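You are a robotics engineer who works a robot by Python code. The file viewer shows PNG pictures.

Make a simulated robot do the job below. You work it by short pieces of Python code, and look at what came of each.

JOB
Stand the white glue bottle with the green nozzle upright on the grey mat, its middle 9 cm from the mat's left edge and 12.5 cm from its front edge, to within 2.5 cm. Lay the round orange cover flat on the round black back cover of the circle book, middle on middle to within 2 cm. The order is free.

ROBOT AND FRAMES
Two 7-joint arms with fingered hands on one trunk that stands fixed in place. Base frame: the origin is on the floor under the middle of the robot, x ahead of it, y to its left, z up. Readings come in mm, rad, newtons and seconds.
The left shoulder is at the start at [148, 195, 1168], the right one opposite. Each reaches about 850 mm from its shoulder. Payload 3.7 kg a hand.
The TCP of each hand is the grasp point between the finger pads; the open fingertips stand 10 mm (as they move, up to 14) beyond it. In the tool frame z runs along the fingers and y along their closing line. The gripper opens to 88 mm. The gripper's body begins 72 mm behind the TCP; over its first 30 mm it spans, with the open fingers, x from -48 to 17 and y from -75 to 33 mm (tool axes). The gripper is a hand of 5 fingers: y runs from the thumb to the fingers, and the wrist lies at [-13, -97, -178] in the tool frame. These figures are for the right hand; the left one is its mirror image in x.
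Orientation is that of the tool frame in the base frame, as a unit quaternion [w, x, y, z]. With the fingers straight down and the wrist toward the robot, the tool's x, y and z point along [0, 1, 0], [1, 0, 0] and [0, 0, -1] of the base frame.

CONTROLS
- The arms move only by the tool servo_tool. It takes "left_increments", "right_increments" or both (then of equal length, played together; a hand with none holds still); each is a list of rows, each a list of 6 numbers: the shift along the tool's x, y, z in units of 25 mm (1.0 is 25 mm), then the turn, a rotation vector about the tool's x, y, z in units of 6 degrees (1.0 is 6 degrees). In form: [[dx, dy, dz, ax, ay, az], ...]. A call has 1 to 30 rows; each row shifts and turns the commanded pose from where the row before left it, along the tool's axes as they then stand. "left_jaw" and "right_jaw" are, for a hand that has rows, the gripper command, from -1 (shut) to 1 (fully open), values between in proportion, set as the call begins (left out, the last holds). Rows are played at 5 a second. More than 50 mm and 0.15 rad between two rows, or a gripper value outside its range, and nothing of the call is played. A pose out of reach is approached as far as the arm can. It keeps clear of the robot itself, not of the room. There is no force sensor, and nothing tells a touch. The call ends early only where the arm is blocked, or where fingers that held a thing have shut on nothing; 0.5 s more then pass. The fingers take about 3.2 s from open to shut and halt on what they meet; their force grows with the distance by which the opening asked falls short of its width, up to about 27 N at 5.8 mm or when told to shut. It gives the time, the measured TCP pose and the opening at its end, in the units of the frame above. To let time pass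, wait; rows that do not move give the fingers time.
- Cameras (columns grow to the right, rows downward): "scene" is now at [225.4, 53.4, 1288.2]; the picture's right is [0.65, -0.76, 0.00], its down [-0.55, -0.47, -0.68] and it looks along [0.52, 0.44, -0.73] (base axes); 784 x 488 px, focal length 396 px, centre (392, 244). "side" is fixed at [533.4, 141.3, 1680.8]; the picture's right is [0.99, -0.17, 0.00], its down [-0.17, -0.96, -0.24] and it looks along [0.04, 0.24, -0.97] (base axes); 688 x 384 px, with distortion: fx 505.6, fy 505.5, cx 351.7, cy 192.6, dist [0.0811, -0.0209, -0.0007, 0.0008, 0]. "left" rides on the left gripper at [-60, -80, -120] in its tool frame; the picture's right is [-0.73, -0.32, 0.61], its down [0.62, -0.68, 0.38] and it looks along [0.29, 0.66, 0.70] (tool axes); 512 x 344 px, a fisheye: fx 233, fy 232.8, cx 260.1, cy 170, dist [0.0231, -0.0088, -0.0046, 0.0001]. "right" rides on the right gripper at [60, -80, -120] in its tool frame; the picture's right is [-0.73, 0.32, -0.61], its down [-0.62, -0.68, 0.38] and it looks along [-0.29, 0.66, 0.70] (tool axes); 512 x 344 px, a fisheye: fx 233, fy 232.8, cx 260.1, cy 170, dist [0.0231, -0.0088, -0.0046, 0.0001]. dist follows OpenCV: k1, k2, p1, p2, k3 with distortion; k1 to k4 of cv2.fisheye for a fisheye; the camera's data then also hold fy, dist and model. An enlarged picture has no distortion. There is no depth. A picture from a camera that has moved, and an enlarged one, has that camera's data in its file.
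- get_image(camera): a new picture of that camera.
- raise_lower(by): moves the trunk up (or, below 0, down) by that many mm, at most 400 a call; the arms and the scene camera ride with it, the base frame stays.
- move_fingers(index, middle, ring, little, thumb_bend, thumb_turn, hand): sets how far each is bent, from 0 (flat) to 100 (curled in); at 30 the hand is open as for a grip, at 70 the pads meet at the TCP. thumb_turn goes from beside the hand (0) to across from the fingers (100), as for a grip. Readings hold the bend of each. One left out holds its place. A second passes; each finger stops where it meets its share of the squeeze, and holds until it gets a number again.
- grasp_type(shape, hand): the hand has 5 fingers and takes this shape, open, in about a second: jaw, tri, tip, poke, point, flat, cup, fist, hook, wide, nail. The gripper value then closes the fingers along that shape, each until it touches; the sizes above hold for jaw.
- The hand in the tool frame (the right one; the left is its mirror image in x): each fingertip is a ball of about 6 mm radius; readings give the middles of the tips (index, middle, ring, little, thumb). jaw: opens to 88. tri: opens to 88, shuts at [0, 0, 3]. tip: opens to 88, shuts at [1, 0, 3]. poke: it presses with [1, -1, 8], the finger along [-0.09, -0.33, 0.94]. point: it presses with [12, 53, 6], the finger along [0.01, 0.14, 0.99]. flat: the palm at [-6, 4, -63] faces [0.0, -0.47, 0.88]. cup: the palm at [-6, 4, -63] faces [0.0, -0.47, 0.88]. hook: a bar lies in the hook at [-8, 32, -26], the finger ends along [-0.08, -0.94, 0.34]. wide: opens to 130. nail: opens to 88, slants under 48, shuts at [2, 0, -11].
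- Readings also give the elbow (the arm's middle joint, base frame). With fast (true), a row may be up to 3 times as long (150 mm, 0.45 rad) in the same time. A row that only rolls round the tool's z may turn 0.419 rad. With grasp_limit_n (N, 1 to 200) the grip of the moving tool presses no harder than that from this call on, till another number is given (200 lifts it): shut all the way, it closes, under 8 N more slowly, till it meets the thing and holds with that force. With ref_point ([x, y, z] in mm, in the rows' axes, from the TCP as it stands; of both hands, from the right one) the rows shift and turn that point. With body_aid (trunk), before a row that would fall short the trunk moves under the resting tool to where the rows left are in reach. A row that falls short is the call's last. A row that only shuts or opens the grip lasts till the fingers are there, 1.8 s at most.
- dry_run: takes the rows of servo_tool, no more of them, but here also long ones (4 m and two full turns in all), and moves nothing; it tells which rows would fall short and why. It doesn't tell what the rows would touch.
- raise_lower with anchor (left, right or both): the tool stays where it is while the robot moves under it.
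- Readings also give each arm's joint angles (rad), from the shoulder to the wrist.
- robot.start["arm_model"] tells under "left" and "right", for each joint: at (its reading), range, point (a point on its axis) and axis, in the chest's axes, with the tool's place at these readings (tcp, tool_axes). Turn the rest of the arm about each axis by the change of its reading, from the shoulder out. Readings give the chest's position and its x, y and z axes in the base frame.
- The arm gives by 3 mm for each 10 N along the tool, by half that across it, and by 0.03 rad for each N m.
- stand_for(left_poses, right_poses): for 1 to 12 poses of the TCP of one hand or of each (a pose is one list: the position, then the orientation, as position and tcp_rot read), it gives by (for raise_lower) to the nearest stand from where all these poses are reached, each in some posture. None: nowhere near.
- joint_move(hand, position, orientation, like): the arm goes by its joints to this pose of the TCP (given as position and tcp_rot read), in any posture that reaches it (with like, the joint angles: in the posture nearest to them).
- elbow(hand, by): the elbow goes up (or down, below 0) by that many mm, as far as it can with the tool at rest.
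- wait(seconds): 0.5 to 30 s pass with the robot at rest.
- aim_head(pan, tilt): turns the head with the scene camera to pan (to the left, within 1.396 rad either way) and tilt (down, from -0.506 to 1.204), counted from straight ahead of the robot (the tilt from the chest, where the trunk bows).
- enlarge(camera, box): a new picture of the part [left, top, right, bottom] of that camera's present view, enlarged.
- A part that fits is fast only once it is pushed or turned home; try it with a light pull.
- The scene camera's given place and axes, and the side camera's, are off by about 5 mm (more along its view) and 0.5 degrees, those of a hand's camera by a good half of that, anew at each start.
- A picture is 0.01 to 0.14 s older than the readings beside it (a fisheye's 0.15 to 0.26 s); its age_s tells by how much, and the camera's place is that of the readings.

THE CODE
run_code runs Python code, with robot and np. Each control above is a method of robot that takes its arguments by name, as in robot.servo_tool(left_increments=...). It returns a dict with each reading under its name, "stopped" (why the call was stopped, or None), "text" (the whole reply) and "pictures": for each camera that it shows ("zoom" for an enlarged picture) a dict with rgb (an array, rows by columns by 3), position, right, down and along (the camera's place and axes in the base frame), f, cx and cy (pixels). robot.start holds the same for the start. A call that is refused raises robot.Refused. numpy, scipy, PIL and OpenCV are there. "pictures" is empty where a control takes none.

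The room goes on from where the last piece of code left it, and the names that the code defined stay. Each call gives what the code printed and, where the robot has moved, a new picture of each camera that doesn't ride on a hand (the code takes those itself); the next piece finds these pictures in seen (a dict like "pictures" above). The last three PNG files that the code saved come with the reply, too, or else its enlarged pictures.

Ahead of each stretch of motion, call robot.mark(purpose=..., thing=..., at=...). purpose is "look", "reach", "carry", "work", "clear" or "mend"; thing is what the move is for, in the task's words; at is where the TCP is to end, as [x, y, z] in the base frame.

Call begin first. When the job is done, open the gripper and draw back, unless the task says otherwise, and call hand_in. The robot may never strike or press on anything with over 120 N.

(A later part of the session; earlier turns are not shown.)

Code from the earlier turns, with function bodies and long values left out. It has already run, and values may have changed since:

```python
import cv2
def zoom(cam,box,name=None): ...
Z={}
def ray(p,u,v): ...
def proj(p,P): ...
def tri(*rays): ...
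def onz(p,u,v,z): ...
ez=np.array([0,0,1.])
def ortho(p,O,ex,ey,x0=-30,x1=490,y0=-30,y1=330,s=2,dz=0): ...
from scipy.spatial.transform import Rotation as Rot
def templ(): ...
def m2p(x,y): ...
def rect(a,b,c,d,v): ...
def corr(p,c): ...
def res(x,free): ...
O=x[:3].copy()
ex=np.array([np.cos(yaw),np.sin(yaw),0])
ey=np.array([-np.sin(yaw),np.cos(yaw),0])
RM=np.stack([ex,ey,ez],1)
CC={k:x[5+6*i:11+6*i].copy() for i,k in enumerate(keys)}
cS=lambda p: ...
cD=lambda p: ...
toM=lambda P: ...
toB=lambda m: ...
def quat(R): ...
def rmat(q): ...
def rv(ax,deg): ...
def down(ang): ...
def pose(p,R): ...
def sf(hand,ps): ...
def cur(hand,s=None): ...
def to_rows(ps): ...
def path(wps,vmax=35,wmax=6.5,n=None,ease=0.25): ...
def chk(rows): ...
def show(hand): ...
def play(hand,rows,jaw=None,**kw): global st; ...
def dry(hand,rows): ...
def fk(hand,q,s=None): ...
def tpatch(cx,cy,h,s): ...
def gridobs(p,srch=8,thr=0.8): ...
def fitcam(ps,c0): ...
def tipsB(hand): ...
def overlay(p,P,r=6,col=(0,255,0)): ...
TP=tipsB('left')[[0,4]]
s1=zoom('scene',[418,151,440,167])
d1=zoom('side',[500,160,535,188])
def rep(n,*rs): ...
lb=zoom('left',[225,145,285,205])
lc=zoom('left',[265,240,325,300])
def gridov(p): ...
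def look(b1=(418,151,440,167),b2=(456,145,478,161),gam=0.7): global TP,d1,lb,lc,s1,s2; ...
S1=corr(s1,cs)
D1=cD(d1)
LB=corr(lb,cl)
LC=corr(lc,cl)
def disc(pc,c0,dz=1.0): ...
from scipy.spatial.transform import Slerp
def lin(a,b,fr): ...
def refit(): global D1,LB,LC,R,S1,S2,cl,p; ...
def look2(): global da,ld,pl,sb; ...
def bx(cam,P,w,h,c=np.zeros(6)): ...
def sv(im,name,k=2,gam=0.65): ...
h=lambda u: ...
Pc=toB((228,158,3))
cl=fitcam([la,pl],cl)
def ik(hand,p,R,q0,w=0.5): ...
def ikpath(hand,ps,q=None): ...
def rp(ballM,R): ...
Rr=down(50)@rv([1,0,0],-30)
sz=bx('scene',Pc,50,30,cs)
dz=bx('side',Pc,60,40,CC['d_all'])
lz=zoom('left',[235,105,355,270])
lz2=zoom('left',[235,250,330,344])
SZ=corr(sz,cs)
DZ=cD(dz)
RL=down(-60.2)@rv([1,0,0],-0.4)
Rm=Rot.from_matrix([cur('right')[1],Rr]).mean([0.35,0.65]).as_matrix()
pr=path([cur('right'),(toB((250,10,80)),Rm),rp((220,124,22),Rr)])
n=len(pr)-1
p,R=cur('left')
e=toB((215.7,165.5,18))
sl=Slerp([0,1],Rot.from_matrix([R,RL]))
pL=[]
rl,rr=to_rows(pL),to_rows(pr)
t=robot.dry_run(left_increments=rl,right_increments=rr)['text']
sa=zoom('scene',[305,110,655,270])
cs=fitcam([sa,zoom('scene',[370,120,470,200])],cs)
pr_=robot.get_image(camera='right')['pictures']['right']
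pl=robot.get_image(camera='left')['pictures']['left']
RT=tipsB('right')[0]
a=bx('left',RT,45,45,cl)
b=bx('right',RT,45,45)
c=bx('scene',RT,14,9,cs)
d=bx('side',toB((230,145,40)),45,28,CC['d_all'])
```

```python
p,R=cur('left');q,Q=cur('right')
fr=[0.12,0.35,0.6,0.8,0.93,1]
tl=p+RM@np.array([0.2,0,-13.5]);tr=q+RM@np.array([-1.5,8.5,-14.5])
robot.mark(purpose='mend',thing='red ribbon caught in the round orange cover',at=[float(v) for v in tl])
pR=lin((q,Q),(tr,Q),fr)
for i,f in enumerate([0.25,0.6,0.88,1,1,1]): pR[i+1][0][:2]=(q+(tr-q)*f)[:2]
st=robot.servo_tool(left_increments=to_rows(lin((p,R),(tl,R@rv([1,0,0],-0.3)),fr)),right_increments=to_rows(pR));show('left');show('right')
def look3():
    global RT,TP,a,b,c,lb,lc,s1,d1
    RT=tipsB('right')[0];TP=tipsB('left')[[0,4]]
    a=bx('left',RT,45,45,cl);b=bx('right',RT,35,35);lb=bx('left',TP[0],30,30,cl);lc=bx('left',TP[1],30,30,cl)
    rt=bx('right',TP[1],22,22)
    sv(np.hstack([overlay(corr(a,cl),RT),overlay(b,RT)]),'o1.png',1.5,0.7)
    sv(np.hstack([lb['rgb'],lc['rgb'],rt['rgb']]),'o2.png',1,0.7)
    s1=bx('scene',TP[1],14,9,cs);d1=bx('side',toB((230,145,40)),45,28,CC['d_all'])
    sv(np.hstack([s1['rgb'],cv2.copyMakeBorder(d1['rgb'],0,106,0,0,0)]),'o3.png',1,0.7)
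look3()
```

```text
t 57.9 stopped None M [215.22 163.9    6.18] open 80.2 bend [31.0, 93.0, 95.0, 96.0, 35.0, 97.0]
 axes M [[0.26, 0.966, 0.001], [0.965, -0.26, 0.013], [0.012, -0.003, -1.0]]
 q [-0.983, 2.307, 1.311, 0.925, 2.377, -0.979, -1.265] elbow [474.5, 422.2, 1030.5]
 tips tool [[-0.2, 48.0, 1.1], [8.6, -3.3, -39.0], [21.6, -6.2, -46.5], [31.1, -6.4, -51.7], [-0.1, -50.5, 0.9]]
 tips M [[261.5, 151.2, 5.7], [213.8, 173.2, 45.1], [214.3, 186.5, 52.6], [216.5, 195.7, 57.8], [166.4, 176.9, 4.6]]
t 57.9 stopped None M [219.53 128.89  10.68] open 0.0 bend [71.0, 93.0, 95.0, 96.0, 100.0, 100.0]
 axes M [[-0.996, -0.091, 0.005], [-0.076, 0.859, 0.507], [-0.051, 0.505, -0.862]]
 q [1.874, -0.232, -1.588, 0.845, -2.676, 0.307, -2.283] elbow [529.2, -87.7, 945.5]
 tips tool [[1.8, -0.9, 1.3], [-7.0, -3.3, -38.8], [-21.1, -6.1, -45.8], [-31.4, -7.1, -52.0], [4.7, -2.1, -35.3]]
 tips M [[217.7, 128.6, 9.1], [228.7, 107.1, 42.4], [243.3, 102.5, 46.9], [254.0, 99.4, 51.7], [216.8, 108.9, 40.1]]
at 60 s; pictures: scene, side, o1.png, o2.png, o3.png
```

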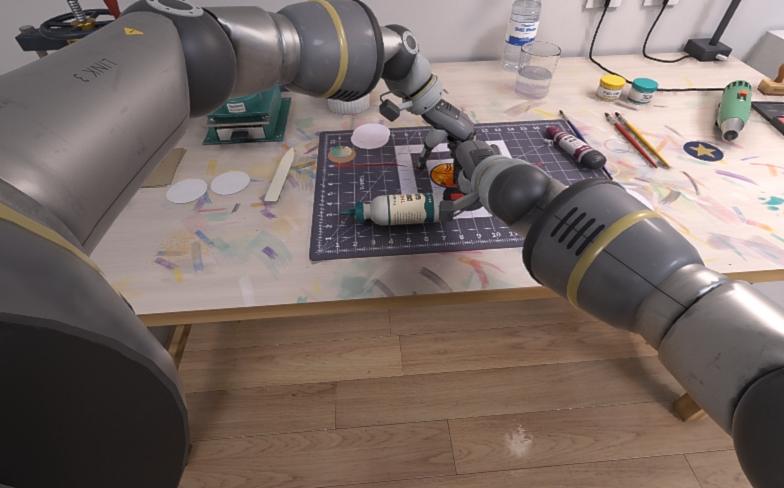

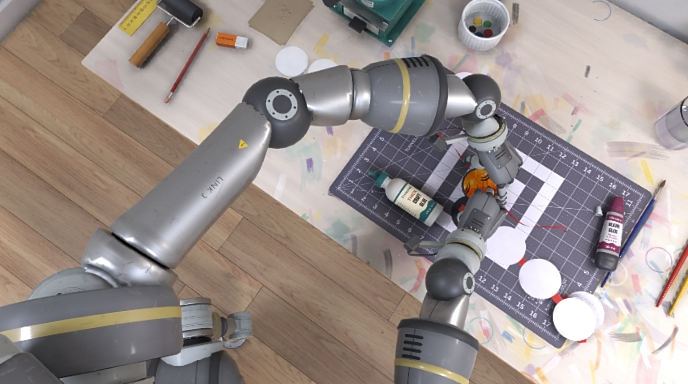

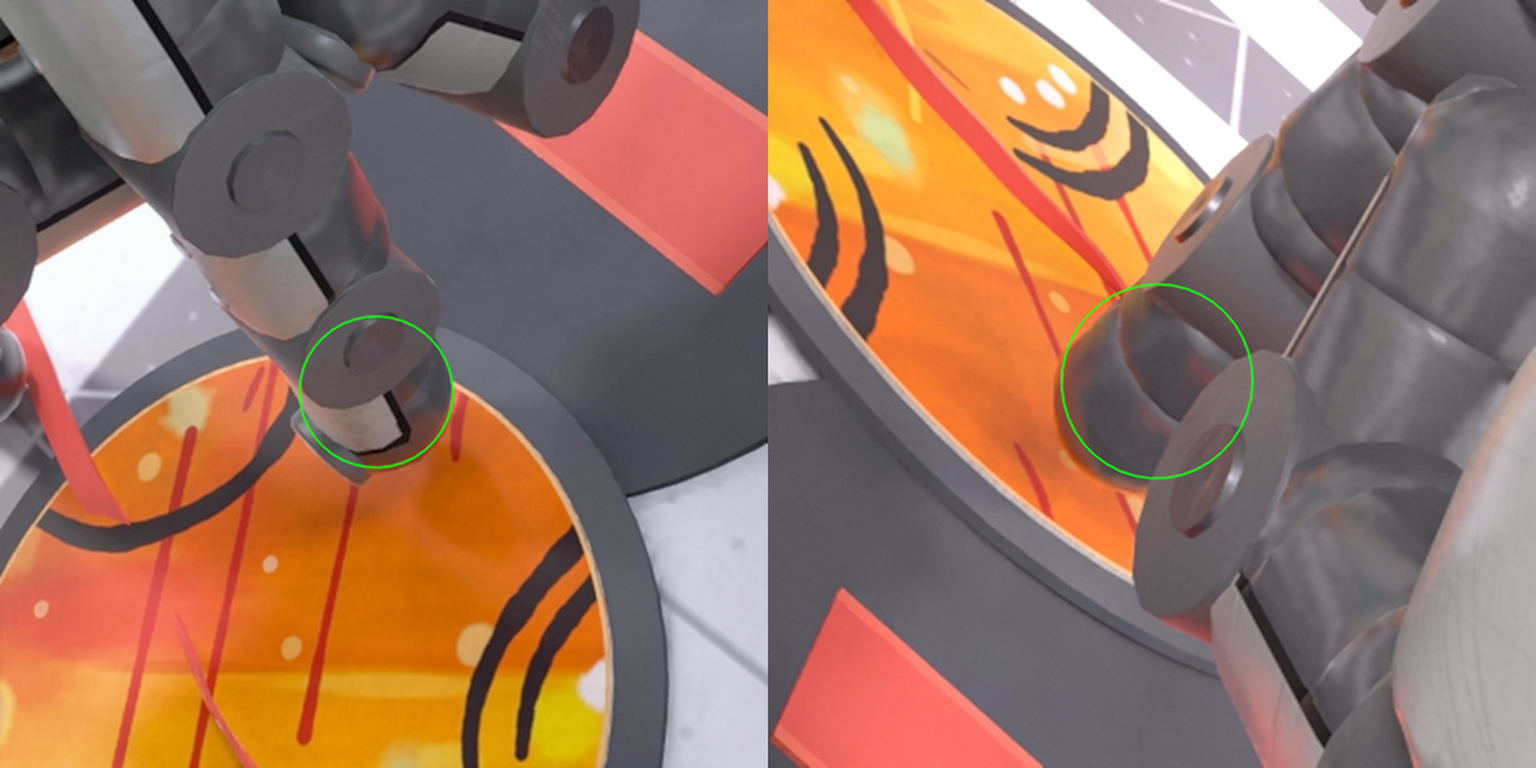

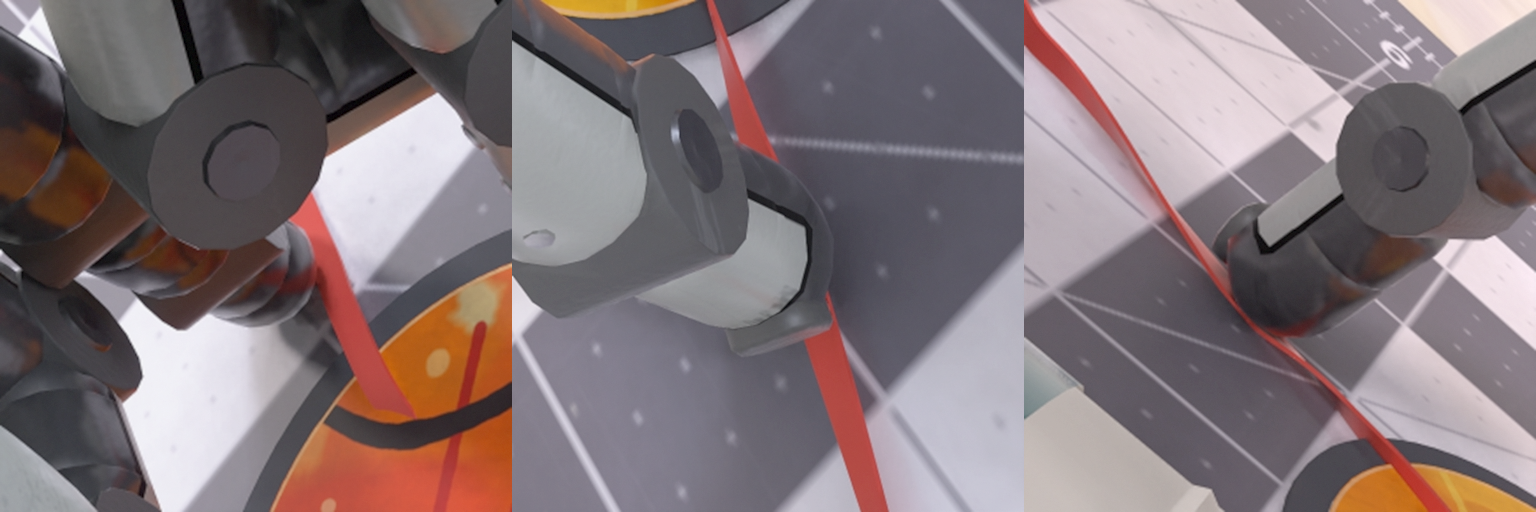

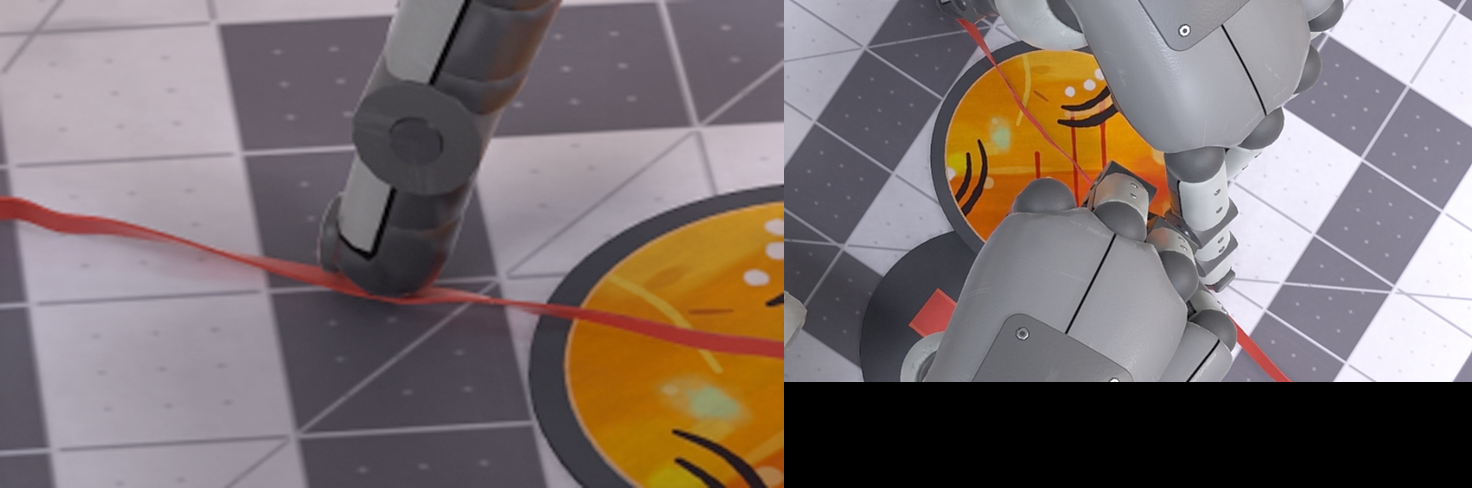

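```python
pl=robot.get_image(camera='left')['pictures']['left'];la=zoom('left',[200,120,420,344]);cl=fitcam([la,pl],cl)
cs=fitcam([zoom('scene',[305,110,655,270]),zoom('scene',[370,120,470,200])],cs)
S1=corr(s1,cs);LB=corr(lb,cl);LC=corr(lc,cl);p,R=cur('left')
rep('thumb ball',ray(S1,392,241),ray(LC,750-512,245))
for u in ((300,272),(400,297),(480,299)): print(toM(onz(S1,*u,O[2]+0.5)))
for u in ((850-512,440),(822-512,345),(752-512,130)): print(toM(onz(LC,*u,O[2]+0.5)))
print('index',toM(onz(LB,263,268,O[2]+6.3)))
for z in (0.5,3):
    print(z,[toM(onz(LB,*u,O[2]+z)).round(1).tolist() for u in ((305,210),(332,275),(365,350))])
print('right ball',toM(tri(ray(corr(a,cl),380/1.5,402/1.5),ray(b,(1148-768)/1.5,395/1.5))[0]))
da=zoom('side',[390,90,610,280]);sv(ortho(cD(da),O,ex,ey,-20,460,20,300,3),'o1.png',1,0.8)
```

```text
n [15, 17] med px 0.17301120696413363 [ 0.81 -2.5   2.22] [0.16 0.12 0.13]
n [44, 27] med px 0.18507853467237112 [-2.77 -2.85  1.96] [0.53 0.4  0.03]
thumb ball [165.65 177.23   5.75] tool [ -0.03 -51.34  -0.21] [0.3 0.3]
[156.48 179.99   0.5 ]
[166.62 174.52   0.5 ]
[175.11 173.36   0.5 ]
[152.07 181.96   0.5 ]
[158.   179.25   0.5 ]
[173.48 172.85   0.5 ]
index [258.85 151.13   6.3 ]
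0.5 [[265.9, 145.0, 0.5], [256.9, 147.8, 0.5], [247.0, 150.6, 0.5]]
3 [[263.0, 144.7, 3.0], [254.2, 147.4, 3.0], [244.5, 150.2, 3.0]]
right ball [217.84 128.93   7.48]
at 64 s; pictures: o1.png
```

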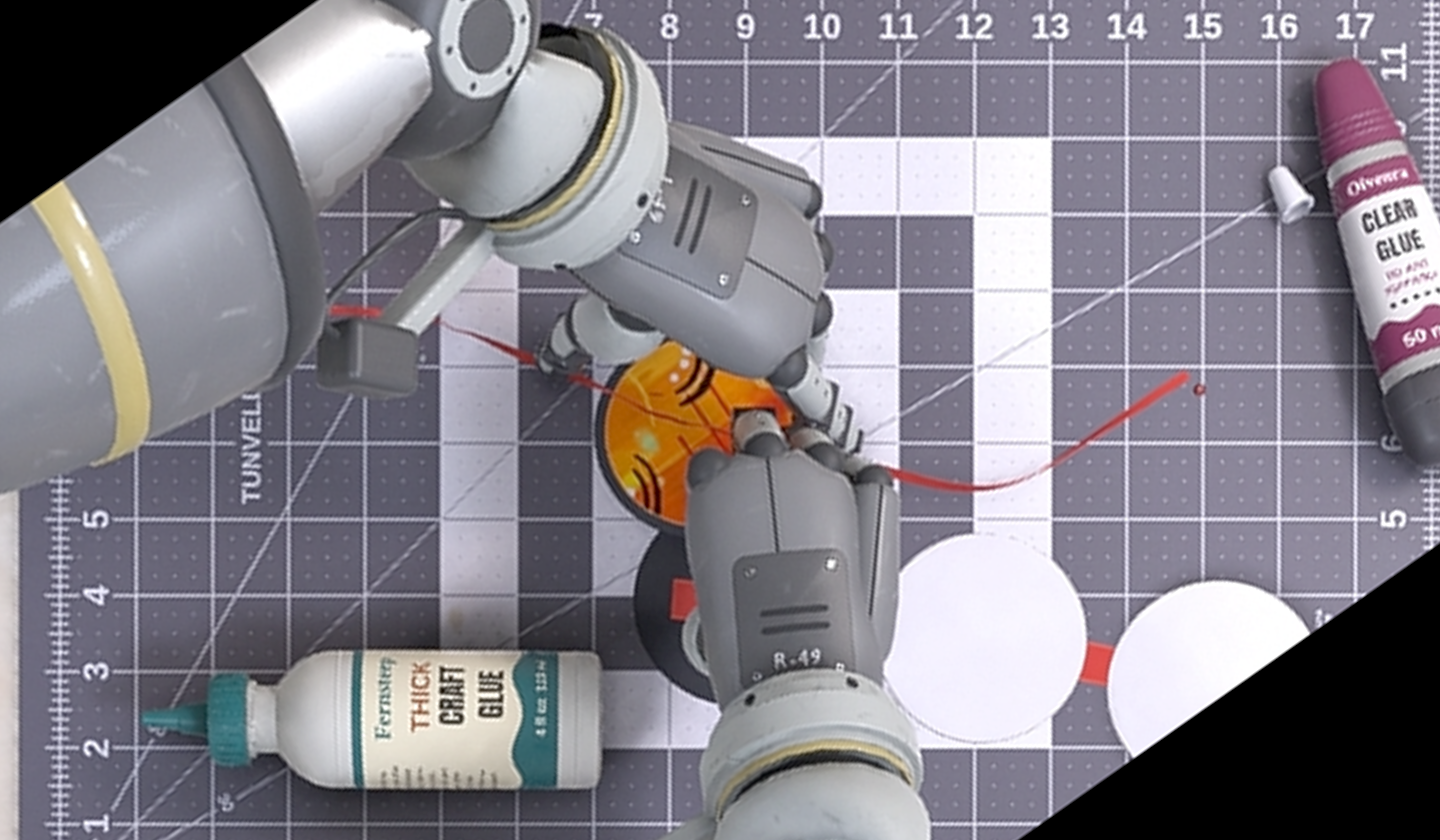

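```python
d=bx('side',toB((248,140,45)),18,10,CC['d_all']);sv(d['rgb'],'o1.png',2,0.6)
e=zoom('left',[205,115,275,185]);sv(e['rgb'],'o2.png',2,0.6)
```

```text
at 67 s; pictures: o1.png, o2.png
```

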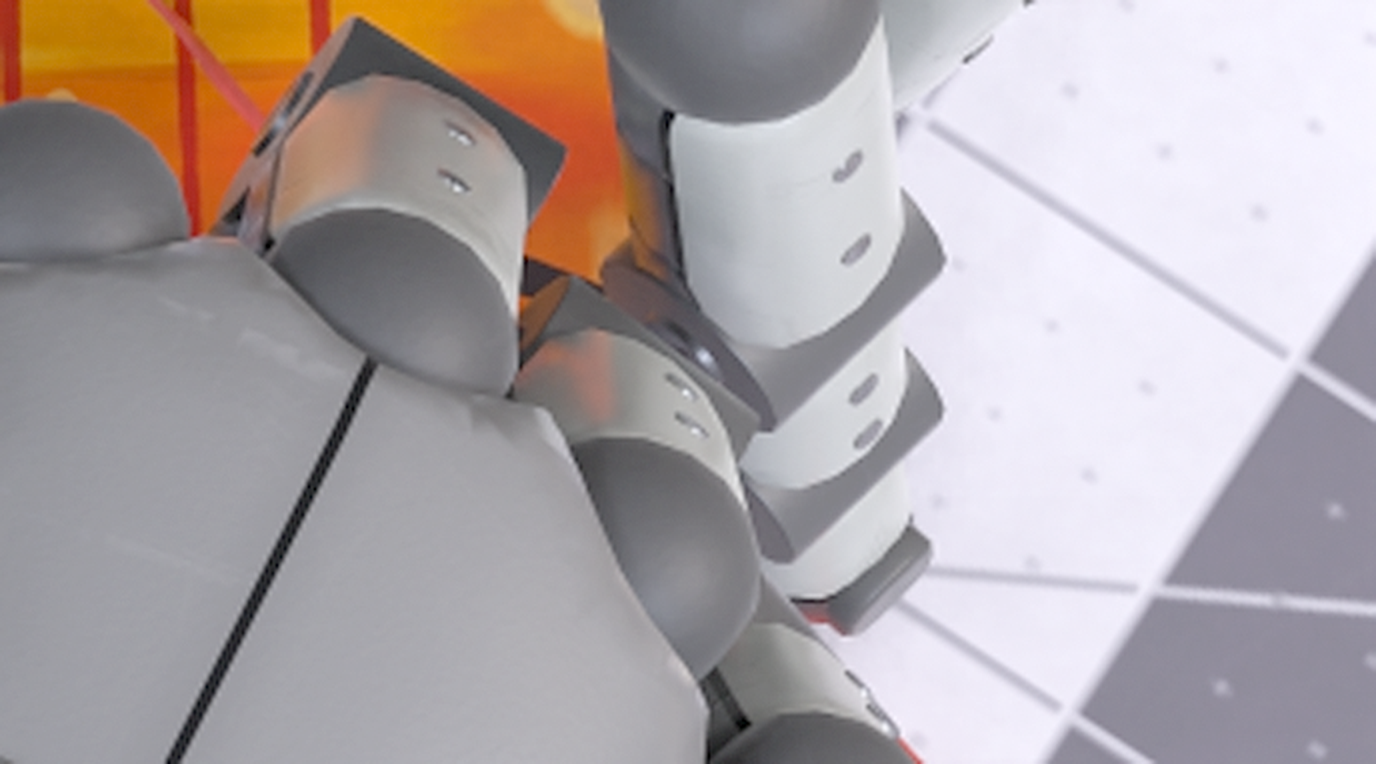

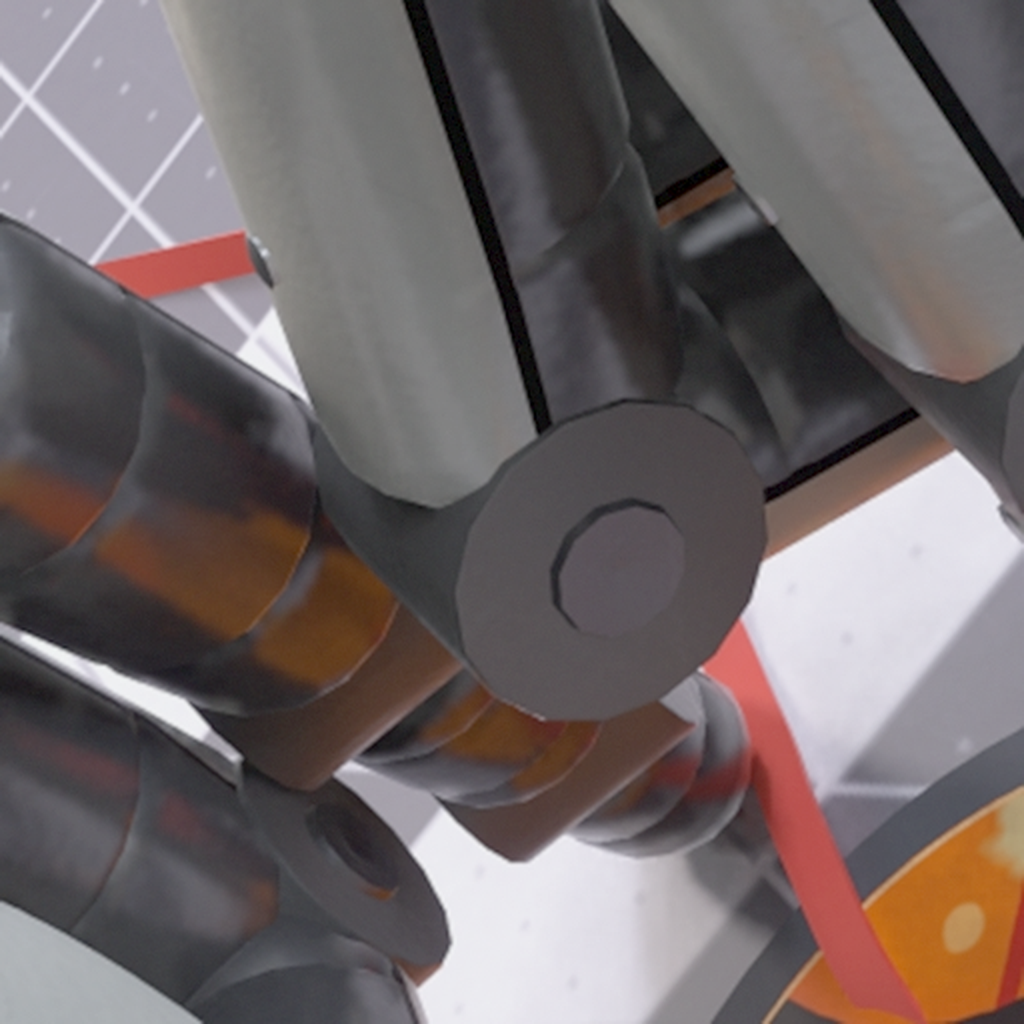

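```python
Dd=cD(d);X=rep('mid pip',ray(Dd,140,57.5),ray(corr(e,cl),311,285))
zr=X[2]+2
print('ring front edge',toM(onz(Dd,574/2,277/2,zr)),toM(onz(Dd,758/2,418/2,zr)))
print('mid front edge',toM(onz(Dd,355/2,17/2,X[2]+2)),toM(onz(Dd,565/2,150/2,X[2]+2)))
print('left index pip cap',toM(onz(Dd,688/2,347/2,O[2]+43.5)))
```

```text
mid pip [220.4  139.49  47.67] tool [-22.19  11.88 -41.36] [0.1 0.1]
ring front edge [238.2  140.29  49.67] [250.53 139.3   49.67]
mid front edge [220.72 145.94  49.67] [234.06 146.13  49.67]
left index pip cap [245.99 142.73  43.5 ]
at 67 s; pictures: none, as the robot has not moved
```

```python
PK=np.array([1.8,-0.9,1.3])
q,Q=cur('right');ball0=toM(q+Q@PK);Q0=Q.copy()
Qend=down(54)@rv([1,0,0],-28.5)
dM=np.array([226-214.3,99.6-155.2,0])
slq=Slerp([0,1],Rot.from_matrix([Q0,Qend]))
robot.mark(purpose='carry',thing='round orange cover',at=[float(v) for v in rp(ball0+dM,Qend)[0]])
pR=[(q,Q)]+[rp(ball0+dM*f+[0,0,-1.0],slq(f).as_matrix()) for f in (0.01,0.07,0.15,0.23,0.31,0.36)]
play('right',to_rows(pR));show('left')
def look4():
    global pl,lz,da
    pl=robot.get_image(camera='left')['pictures']['left'];lz=zoom('left',[225,110,405,320])
    RT=tipsB('right')[0];b=bx('right',RT,70,70)
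    sv(np.hstack([lz['rgb'],b['rgb']]),'o1.png',1.6,0.8)
    da=zoom('side',[390,90,610,280]);sv(ortho(cD(da),O,ex,ey,-20,460,20,300,3),'o2.png',1,0.8)
look4()
```

```text
t 69.0 stopped None M [223.71 109.59   8.88] open 0.0 bend [71.0, 93.0, 95.0, 96.0, 100.0, 100.0]
 axes M [[-0.994, -0.109, -0.002], [-0.095, 0.866, 0.491], [-0.052, 0.488, -0.871]]
 q [1.874, -0.15, -1.593, 0.984, -2.683, 0.354, -2.279] elbow [533.5, -117.6, 942.3]
 tips tool [[1.8, -0.9, 1.3], [-7.0, -3.3, -38.8], [-21.1, -6.1, -45.8], [-31.4, -7.1, -52.0], [4.7, -2.1, -35.3]]
 tips M [[221.9, 109.2, 7.3], [233.0, 88.6, 41.1], [247.6, 84.3, 45.8], [258.3, 81.5, 50.8], [221.1, 90.0, 38.6]]
t 69.0 stopped None M [215.15 163.82   6.08] open 80.4 bend [31.0, 93.0, 95.0, 96.0, 35.0, 97.0]
 axes M [[0.26, 0.966, 0.001], [0.965, -0.26, 0.013], [0.012, -0.003, -1.0]]
 q [-0.983, 2.307, 1.311, 0.925, 2.377, -0.979, -1.265] elbow [474.5, 422.2, 1030.5]
 tips tool [[-0.2, 48.0, 1.1], [8.6, -3.3, -39.0], [21.6, -6.2, -46.5], [31.1, -6.4, -51.7], [-0.5, -50.1, 1.2]]
 tips M [[261.5, 151.1, 5.6], [213.7, 173.1, 45.0], [214.2, 186.4, 52.5], [216.4, 195.6, 57.7], [166.7, 176.4, 4.3]]
at 70 s; pictures: scene, side, o1.png, o2.png
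```

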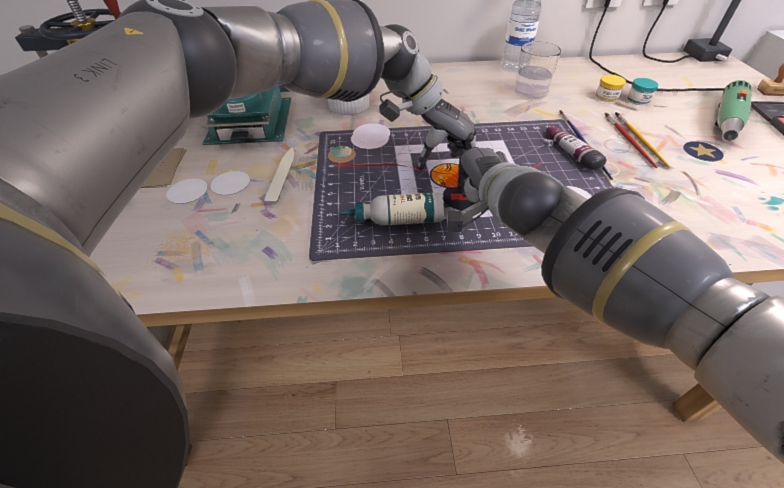

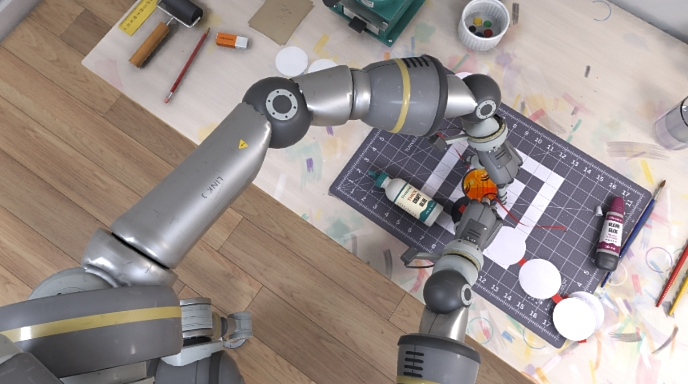

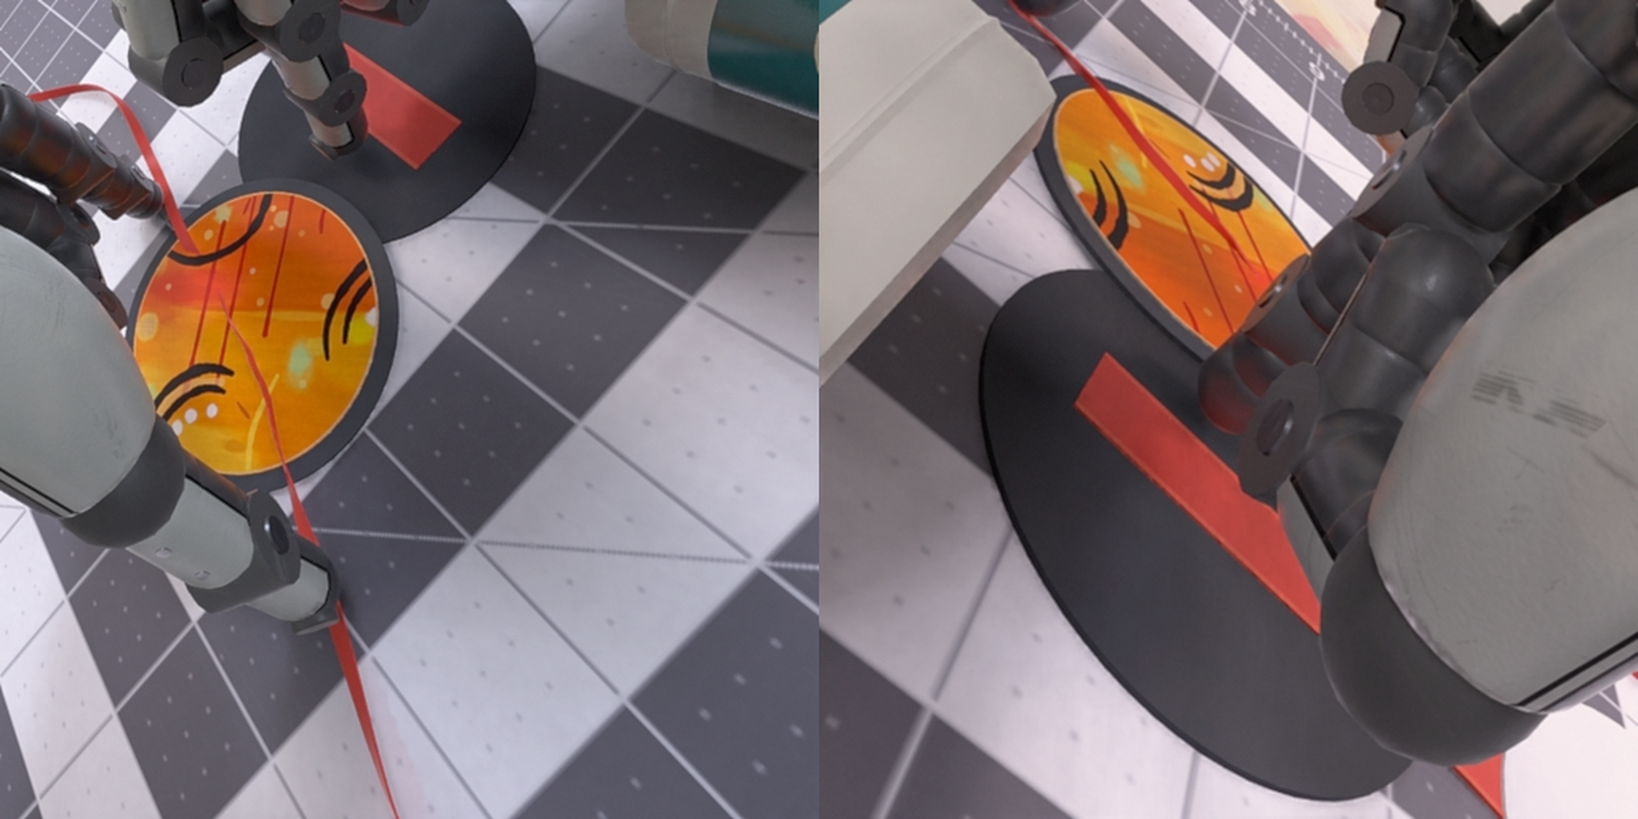

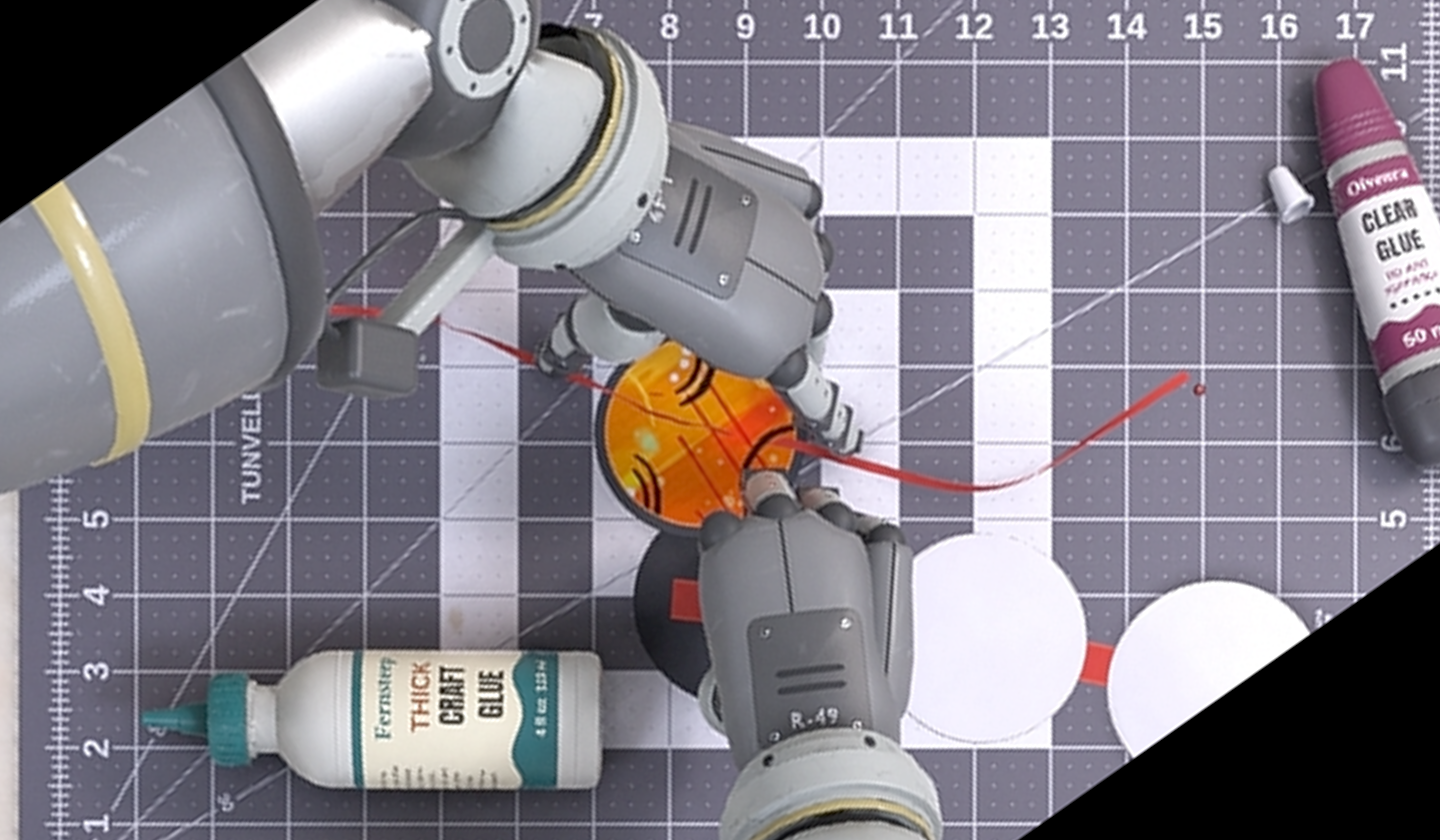

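```python
pr_=robot.get_image(camera='right')['pictures']['right']
ra=zoom('right',[10,200,260,344]);rb=zoom('right',[120,90,300,220])
cr=fitcam([pr_,ra,rb],np.zeros(6))
RT=tipsB('right')[0];a=bx('left',RT,20,20,cl);b=bx('right',RT,24,24,cr);c=bx('scene',RT,8,5,cs)
sv(np.hstack([overlay(corr(a,cl),RT),overlay(corr(b,cr),RT)]),'o1.png',1.5,0.5)
sv(overlay(corr(c,cs),RT),'o2.png',1,0.5)
print(disc(corr(lz,cl),(214.5,155.5),1.2),disc(cD(bx('side',toB((214,155,0)),45,25,CC['d_all'])),(214.5,155.5),1.2))
```

```text
n [17, 7, 14] med px 0.15365224573045566 [0.87 3.62 0.79] [-0.4  -0.13 -0.07]
(array([213.45, 155.6 ,  31.87]), 102) (array([213.49, 155.82,  31.65]), 73)
at 75 s; pictures: o1.png, o2.png
```

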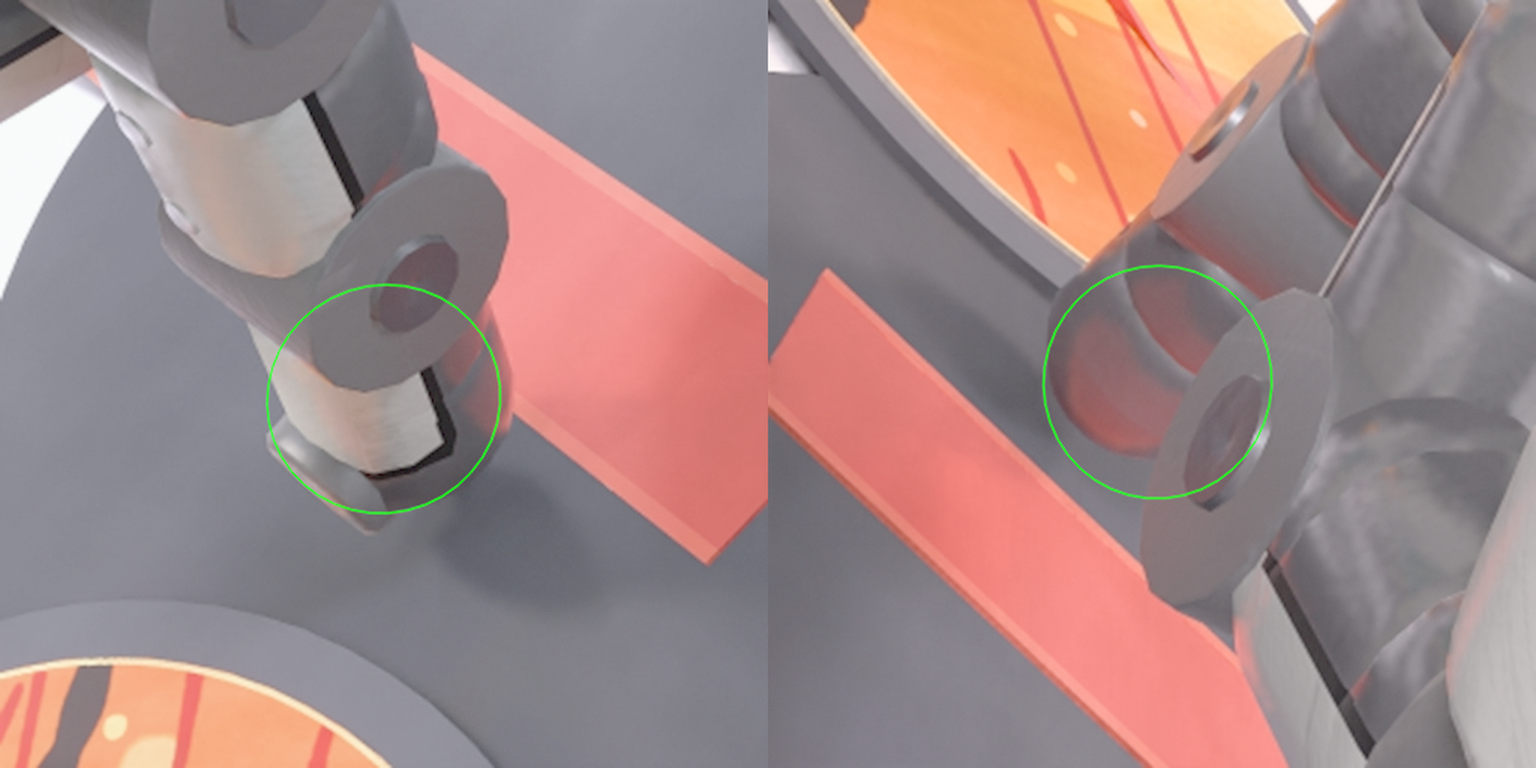

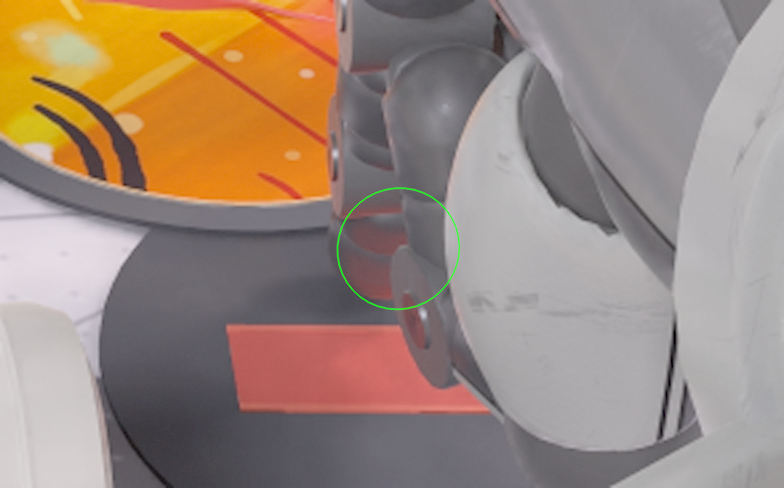

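```python
p,R=cur('right')
X=rep('ball',ray(corr(a,cl),398/1.5,397/1.5),ray(corr(b,cr),(1160-768)/1.5,342/1.5),ray(corr(c,cs),390,240))
print(113/1.5/b['f']*np.linalg.norm(X-b['position']))
rep('dip cap',ray(corr(a,cl),419/1.5,285/1.5),ray(corr(b,cr),(1222-768)/1.5,120/1.5),ray(corr(c,cs),333,153))
```

```text
ball [220.48 108.95   8.85] tool [ 3.28 -0.26 -0.12] [0.5 0.4 0.4]
6.096646229528012
dip cap [212.94 106.27  21.95] tool [ 11.04   4.56 -12.45] [0.4 0.1 0.4]
at 75 s; pictures: none, as the robot has not moved
```

```python
p,R=cur('left');TH=np.array([-0.3,-50.5,1.0]);th=p+R@TH
def piv(R1): return (th-R1@TH,R1)
Rl0=R.copy()
mk=lambda lift,yw,tl: rv(ez,-yw)@Rl0@rv([1,0,0],-lift)@rv([0,1,0],-tl)
pL=[(p,R),piv(mk(2.5,0,1)),piv(mk(4,1,3)),piv(mk(4,2.5,4.5))]
robot.mark(purpose='mend',thing='red ribbon caught in the round orange cover',at=[float(v) for v in piv(mk(0,3,4.5))[0]])
t=robot.dry_run(left_increments=to_rows(pL+[piv(mk(0,3,4.5))]))['text'];print(t)
if t.startswith('every'):
    play('left',to_rows(pL))
    TP=tipsB('left')[[0,4]]
    lb=bx('left',TP[0],30,30,cl);lc=bx('left',TP[1],30,30,cl);d1=bx('side',TP[0],18,10,CC['d_all']);s1=bx('scene',TP[1],14,9,cs)
    sv(np.hstack([lb['rgb'],lc['rgb']]),'o1.png',1,0.7);sv(d1['rgb'],'o2.png',1,0.7);sv(s1['rgb'],'o3.png',1,0.7)
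```

```text
every row is in reach
left fingertips at the last pose, as now bent (base frame): [[831.0, 293.0, 768.0], [818.0, 344.0, 808.0], [828.0, 352.0, 814.0], [836.0, 358.0, 819.0], [787.0, 380.0, 768.0]]
t 76.5 stopped None M [214.79 163.05   9.18] open 80.5 bend [31.0, 93.0, 95.0, 96.0, 35.0, 97.0]
 axes M [[0.311, 0.947, -0.081], [0.949, -0.305, 0.081], [0.052, -0.102, -0.993]]
 q [-1.035, 2.361, 1.377, 0.757, 2.482, -1.141, -1.379] elbow [489.1, 405.5, 1019.7]
 tips tool [[-0.2, 48.0, 1.1], [8.6, -3.3, -39.0], [21.6, -6.2, -46.5], [31.1, -6.4, -51.7], [-0.5, -50.1, 1.2]]
 tips M [[260.3, 148.1, 12.0], [212.3, 176.2, 47.0], [213.2, 190.1, 53.1], [215.7, 199.7, 57.5], [167.2, 177.7, 4.0]]
at 77 s; pictures: scene, side, o1.png, o2.png, o3.png
```

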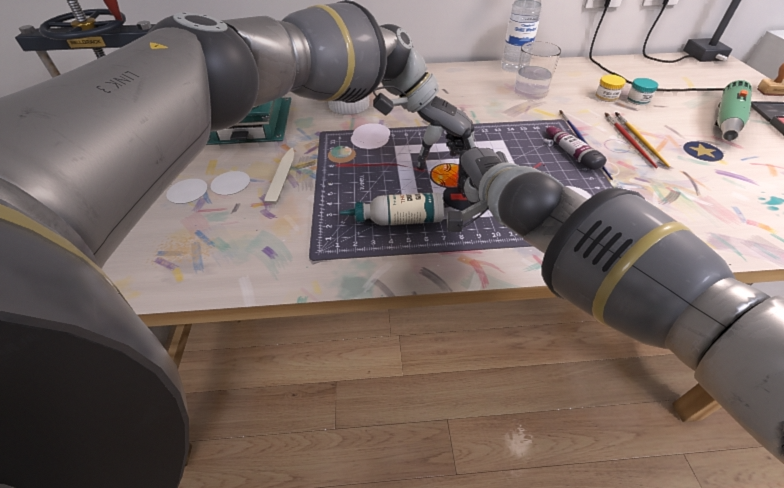

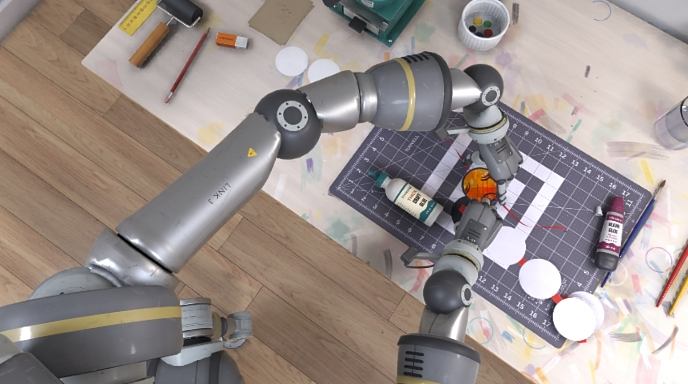

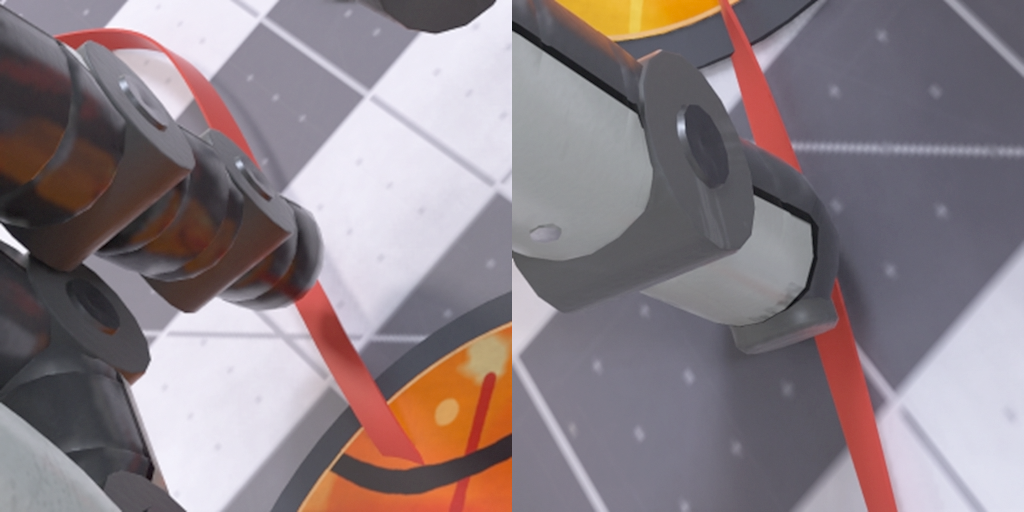

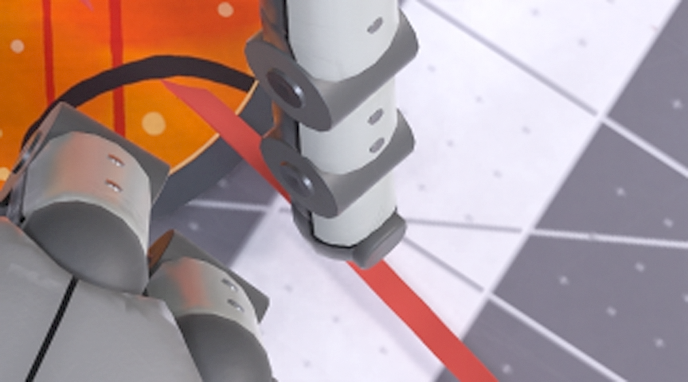

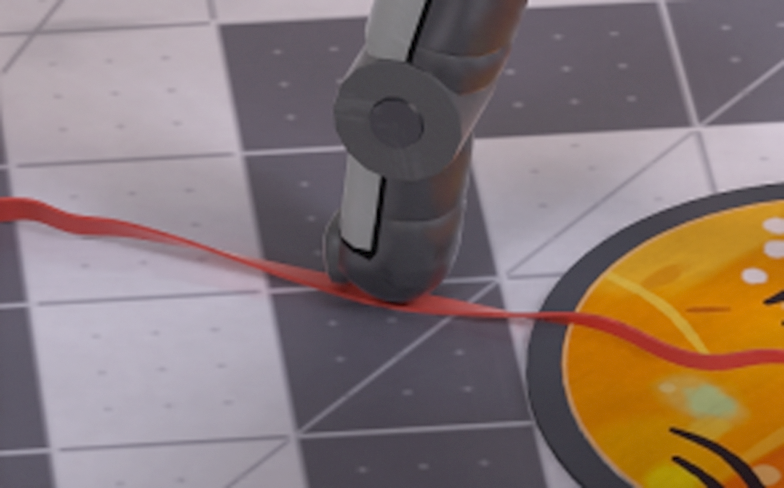

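```python
pl=robot.get_image(camera='left')['pictures']['left'];la=zoom('left',[200,120,420,344]);cl=fitcam([la,pl,lb],cl)
LB=corr(lb,cl);D1=cD(d1);p,R=cur('left')
print('index',toM(onz(LB,266,251,O[2]+13)),toM(onz(D1,345,212,O[2]+13)))
for z in (2,4,6):
    A=[toM(onz(LB,*u,O[2]+z)) for u in ((312,298),(243,150))];B=[toM(onz(D1,*u,O[2]+z)) for u in ((270,172),(372,274))]
    print(z,np.interp(259.5,[A[0][0],A[1][0]],[A[0][1],A[1][1]]),np.interp(259.5,[B[0][0],B[1][0]],[B[0][1],B[1][1]]),A,B)
```

```text
n [18, 21, 1] med px 0.3056772728074293 [ 0.71 -1.89  2.  ] [-0.04  0.23  0.08]
index [259.21 146.85  13.  ] [259.9  146.63  13.  ]
2 147.59764490827746 147.83201697882214 [array([262.28, 147.6 ,   2.  ]), array([287.7 , 140.57,   2.  ])] [array([251.69, 149.58,   2.  ]), array([267.51, 146.04,   2.  ])]
4 147.52799802004634 147.08248020818868 [array([259.96, 147.53,   4.  ]), array([284.98, 140.61,   4.  ])] [array([251.48, 148.88,   4.  ]), array([267.26, 145.35,   4.  ])]
6 146.94596032392923 146.33294343755514 [array([257.65, 147.46,   6.  ]), array([282.26, 140.65,   6.  ])] [array([251.26, 148.18,   6.  ]), array([267.01, 144.65,   6.  ])]
at 80 s; pictures: 384_zoom.png
```

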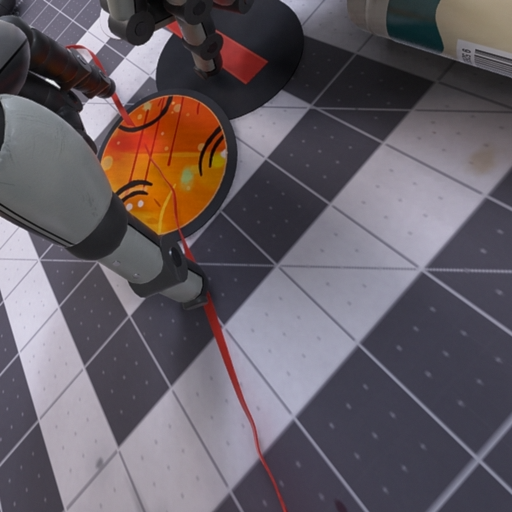

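```python
p,R=cur('left');th=p+R@TH
axh=np.cross(R[:,1],-ez);axh/=np.linalg.norm(axh)
pL=[(p,R)]+[piv(rv(axh,4.7*f)@R) for f in (0.2,0.5,0.8,0.95,1,1,1)]
print(toM(pL[-1][0]+pL[-1][1]@np.array([-0.2,48,1.1])))
q,Q=cur('right');b0=toM(q+Q@PK);Qs=down(47.5)@rv([1,0,0],-30.3);sq=Slerp([0,1],Rot.from_matrix([Q,Qs]))
tg=np.array([217,127.5,0])
pR=[(q,Q)]
for f,z in ((0.1,9.5),(0.4,11),(0.72,11),(0.93,10),(1,8.2),(1,6.5),(1,5.3)):
    m=b0+(tg-b0)*f;m[2]=z;pR.append(rp(m,sq(f).as_matrix()))
robot.mark(purpose='mend',thing='round orange cover',at=[float(v) for v in pR[-1][0]])
t=robot.dry_run(left_increments=to_rows(pL),right_increments=to_rows(pR))['text'];print(t)
if t.startswith('every'):
    st=robot.servo_tool(left_increments=to_rows(pL),right_increments=to_rows(pR));show('left');show('right')
    RT=tipsB('right')[0];TP=tipsB('left')[[0,4]]
    a=bx('left',RT,20,20,cl);b=bx('right',RT,24,24,cr);c=bx('scene',RT,8,5,cs)
    sv(np.hstack([a['rgb'],b['rgb']]),'o1.png',1.5,0.6)
    lb=bx('left',TP[0],30,30,cl);d1=bx('side',TP[0],18,10,CC['d_all'])
    sv(np.hstack([lb['rgb'],cv2.copyMakeBorder(d1['rgb'],0,130,0,0,0)]),'o2.png',1,0.7);sv(c['rgb'],'o3.png',1,0.6)
```

```text
[260.64 148.01   3.93]
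every row is in reach
left fingertips at the last pose, as now bent (base frame): [[832.0, 293.0, 767.0], [818.0, 344.0, 807.0], [829.0, 352.0, 813.0], [837.0, 358.0, 818.0], [787.0, 380.0, 768.0]]
right fingertips at the last pose, as now bent (base frame): [[785.0, 309.0, 769.0], [777.0, 286.0, 803.0], [783.0, 272.0, 808.0], [788.0, 263.0, 813.0], [769.0, 296.0, 800.0]]
t 81.7 stopped None M [214.51 163.47   5.38] open 84.0 bend [31.0, 93.0, 95.0, 96.0, 13.0, 98.0]
 axes M [[0.304, 0.949, -0.082], [0.952, -0.305, 0.001], [-0.025, -0.079, -0.997]]
 q [-1.005, 2.386, 1.328, 0.761, 2.426, -1.136, -1.323] elbow [491.1, 402.2, 1023.2]
 tips tool [[-0.2, 48.0, 1.1], [8.6, -3.3, -39.0], [21.6, -6.2, -46.5], [31.1, -6.4, -51.7], [-0.5, -50.1, 1.2]]
 tips M [[260.1, 148.5, 4.3], [214.9, 175.7, 43.5], [216.3, 189.5, 49.9], [219.2, 199.0, 54.3], [166.6, 178.2, 4.2]]
t 81.7 stopped None M [219.04 125.99   7.78] open 0.0 bend [71.0, 93.0, 95.0, 96.0, 100.0, 100.0]
 axes M [[-0.999, -0.046, 0.002], [-0.039, 0.861, 0.506], [-0.025, 0.506, -0.862]]
 q [1.833, -0.23, -1.527, 0.871, -2.793, 0.372, -2.234] elbow [522.5, -92.0, 931.8]
 tips tool [[1.8, -0.9, 1.3], [-7.0, -3.3, -38.8], [-21.1, -6.1, -45.8], [-31.4, -7.1, -52.0], [4.7, -2.1, -35.3]]
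 tips M [[217.2, 125.8, 6.2], [227.1, 103.9, 39.6], [241.5, 98.6, 44.2], [252.0, 95.0, 49.0], [215.3, 106.1, 37.2]]
at 82 s; pictures: scene, side, o1.png, o2.png, o3.png
```

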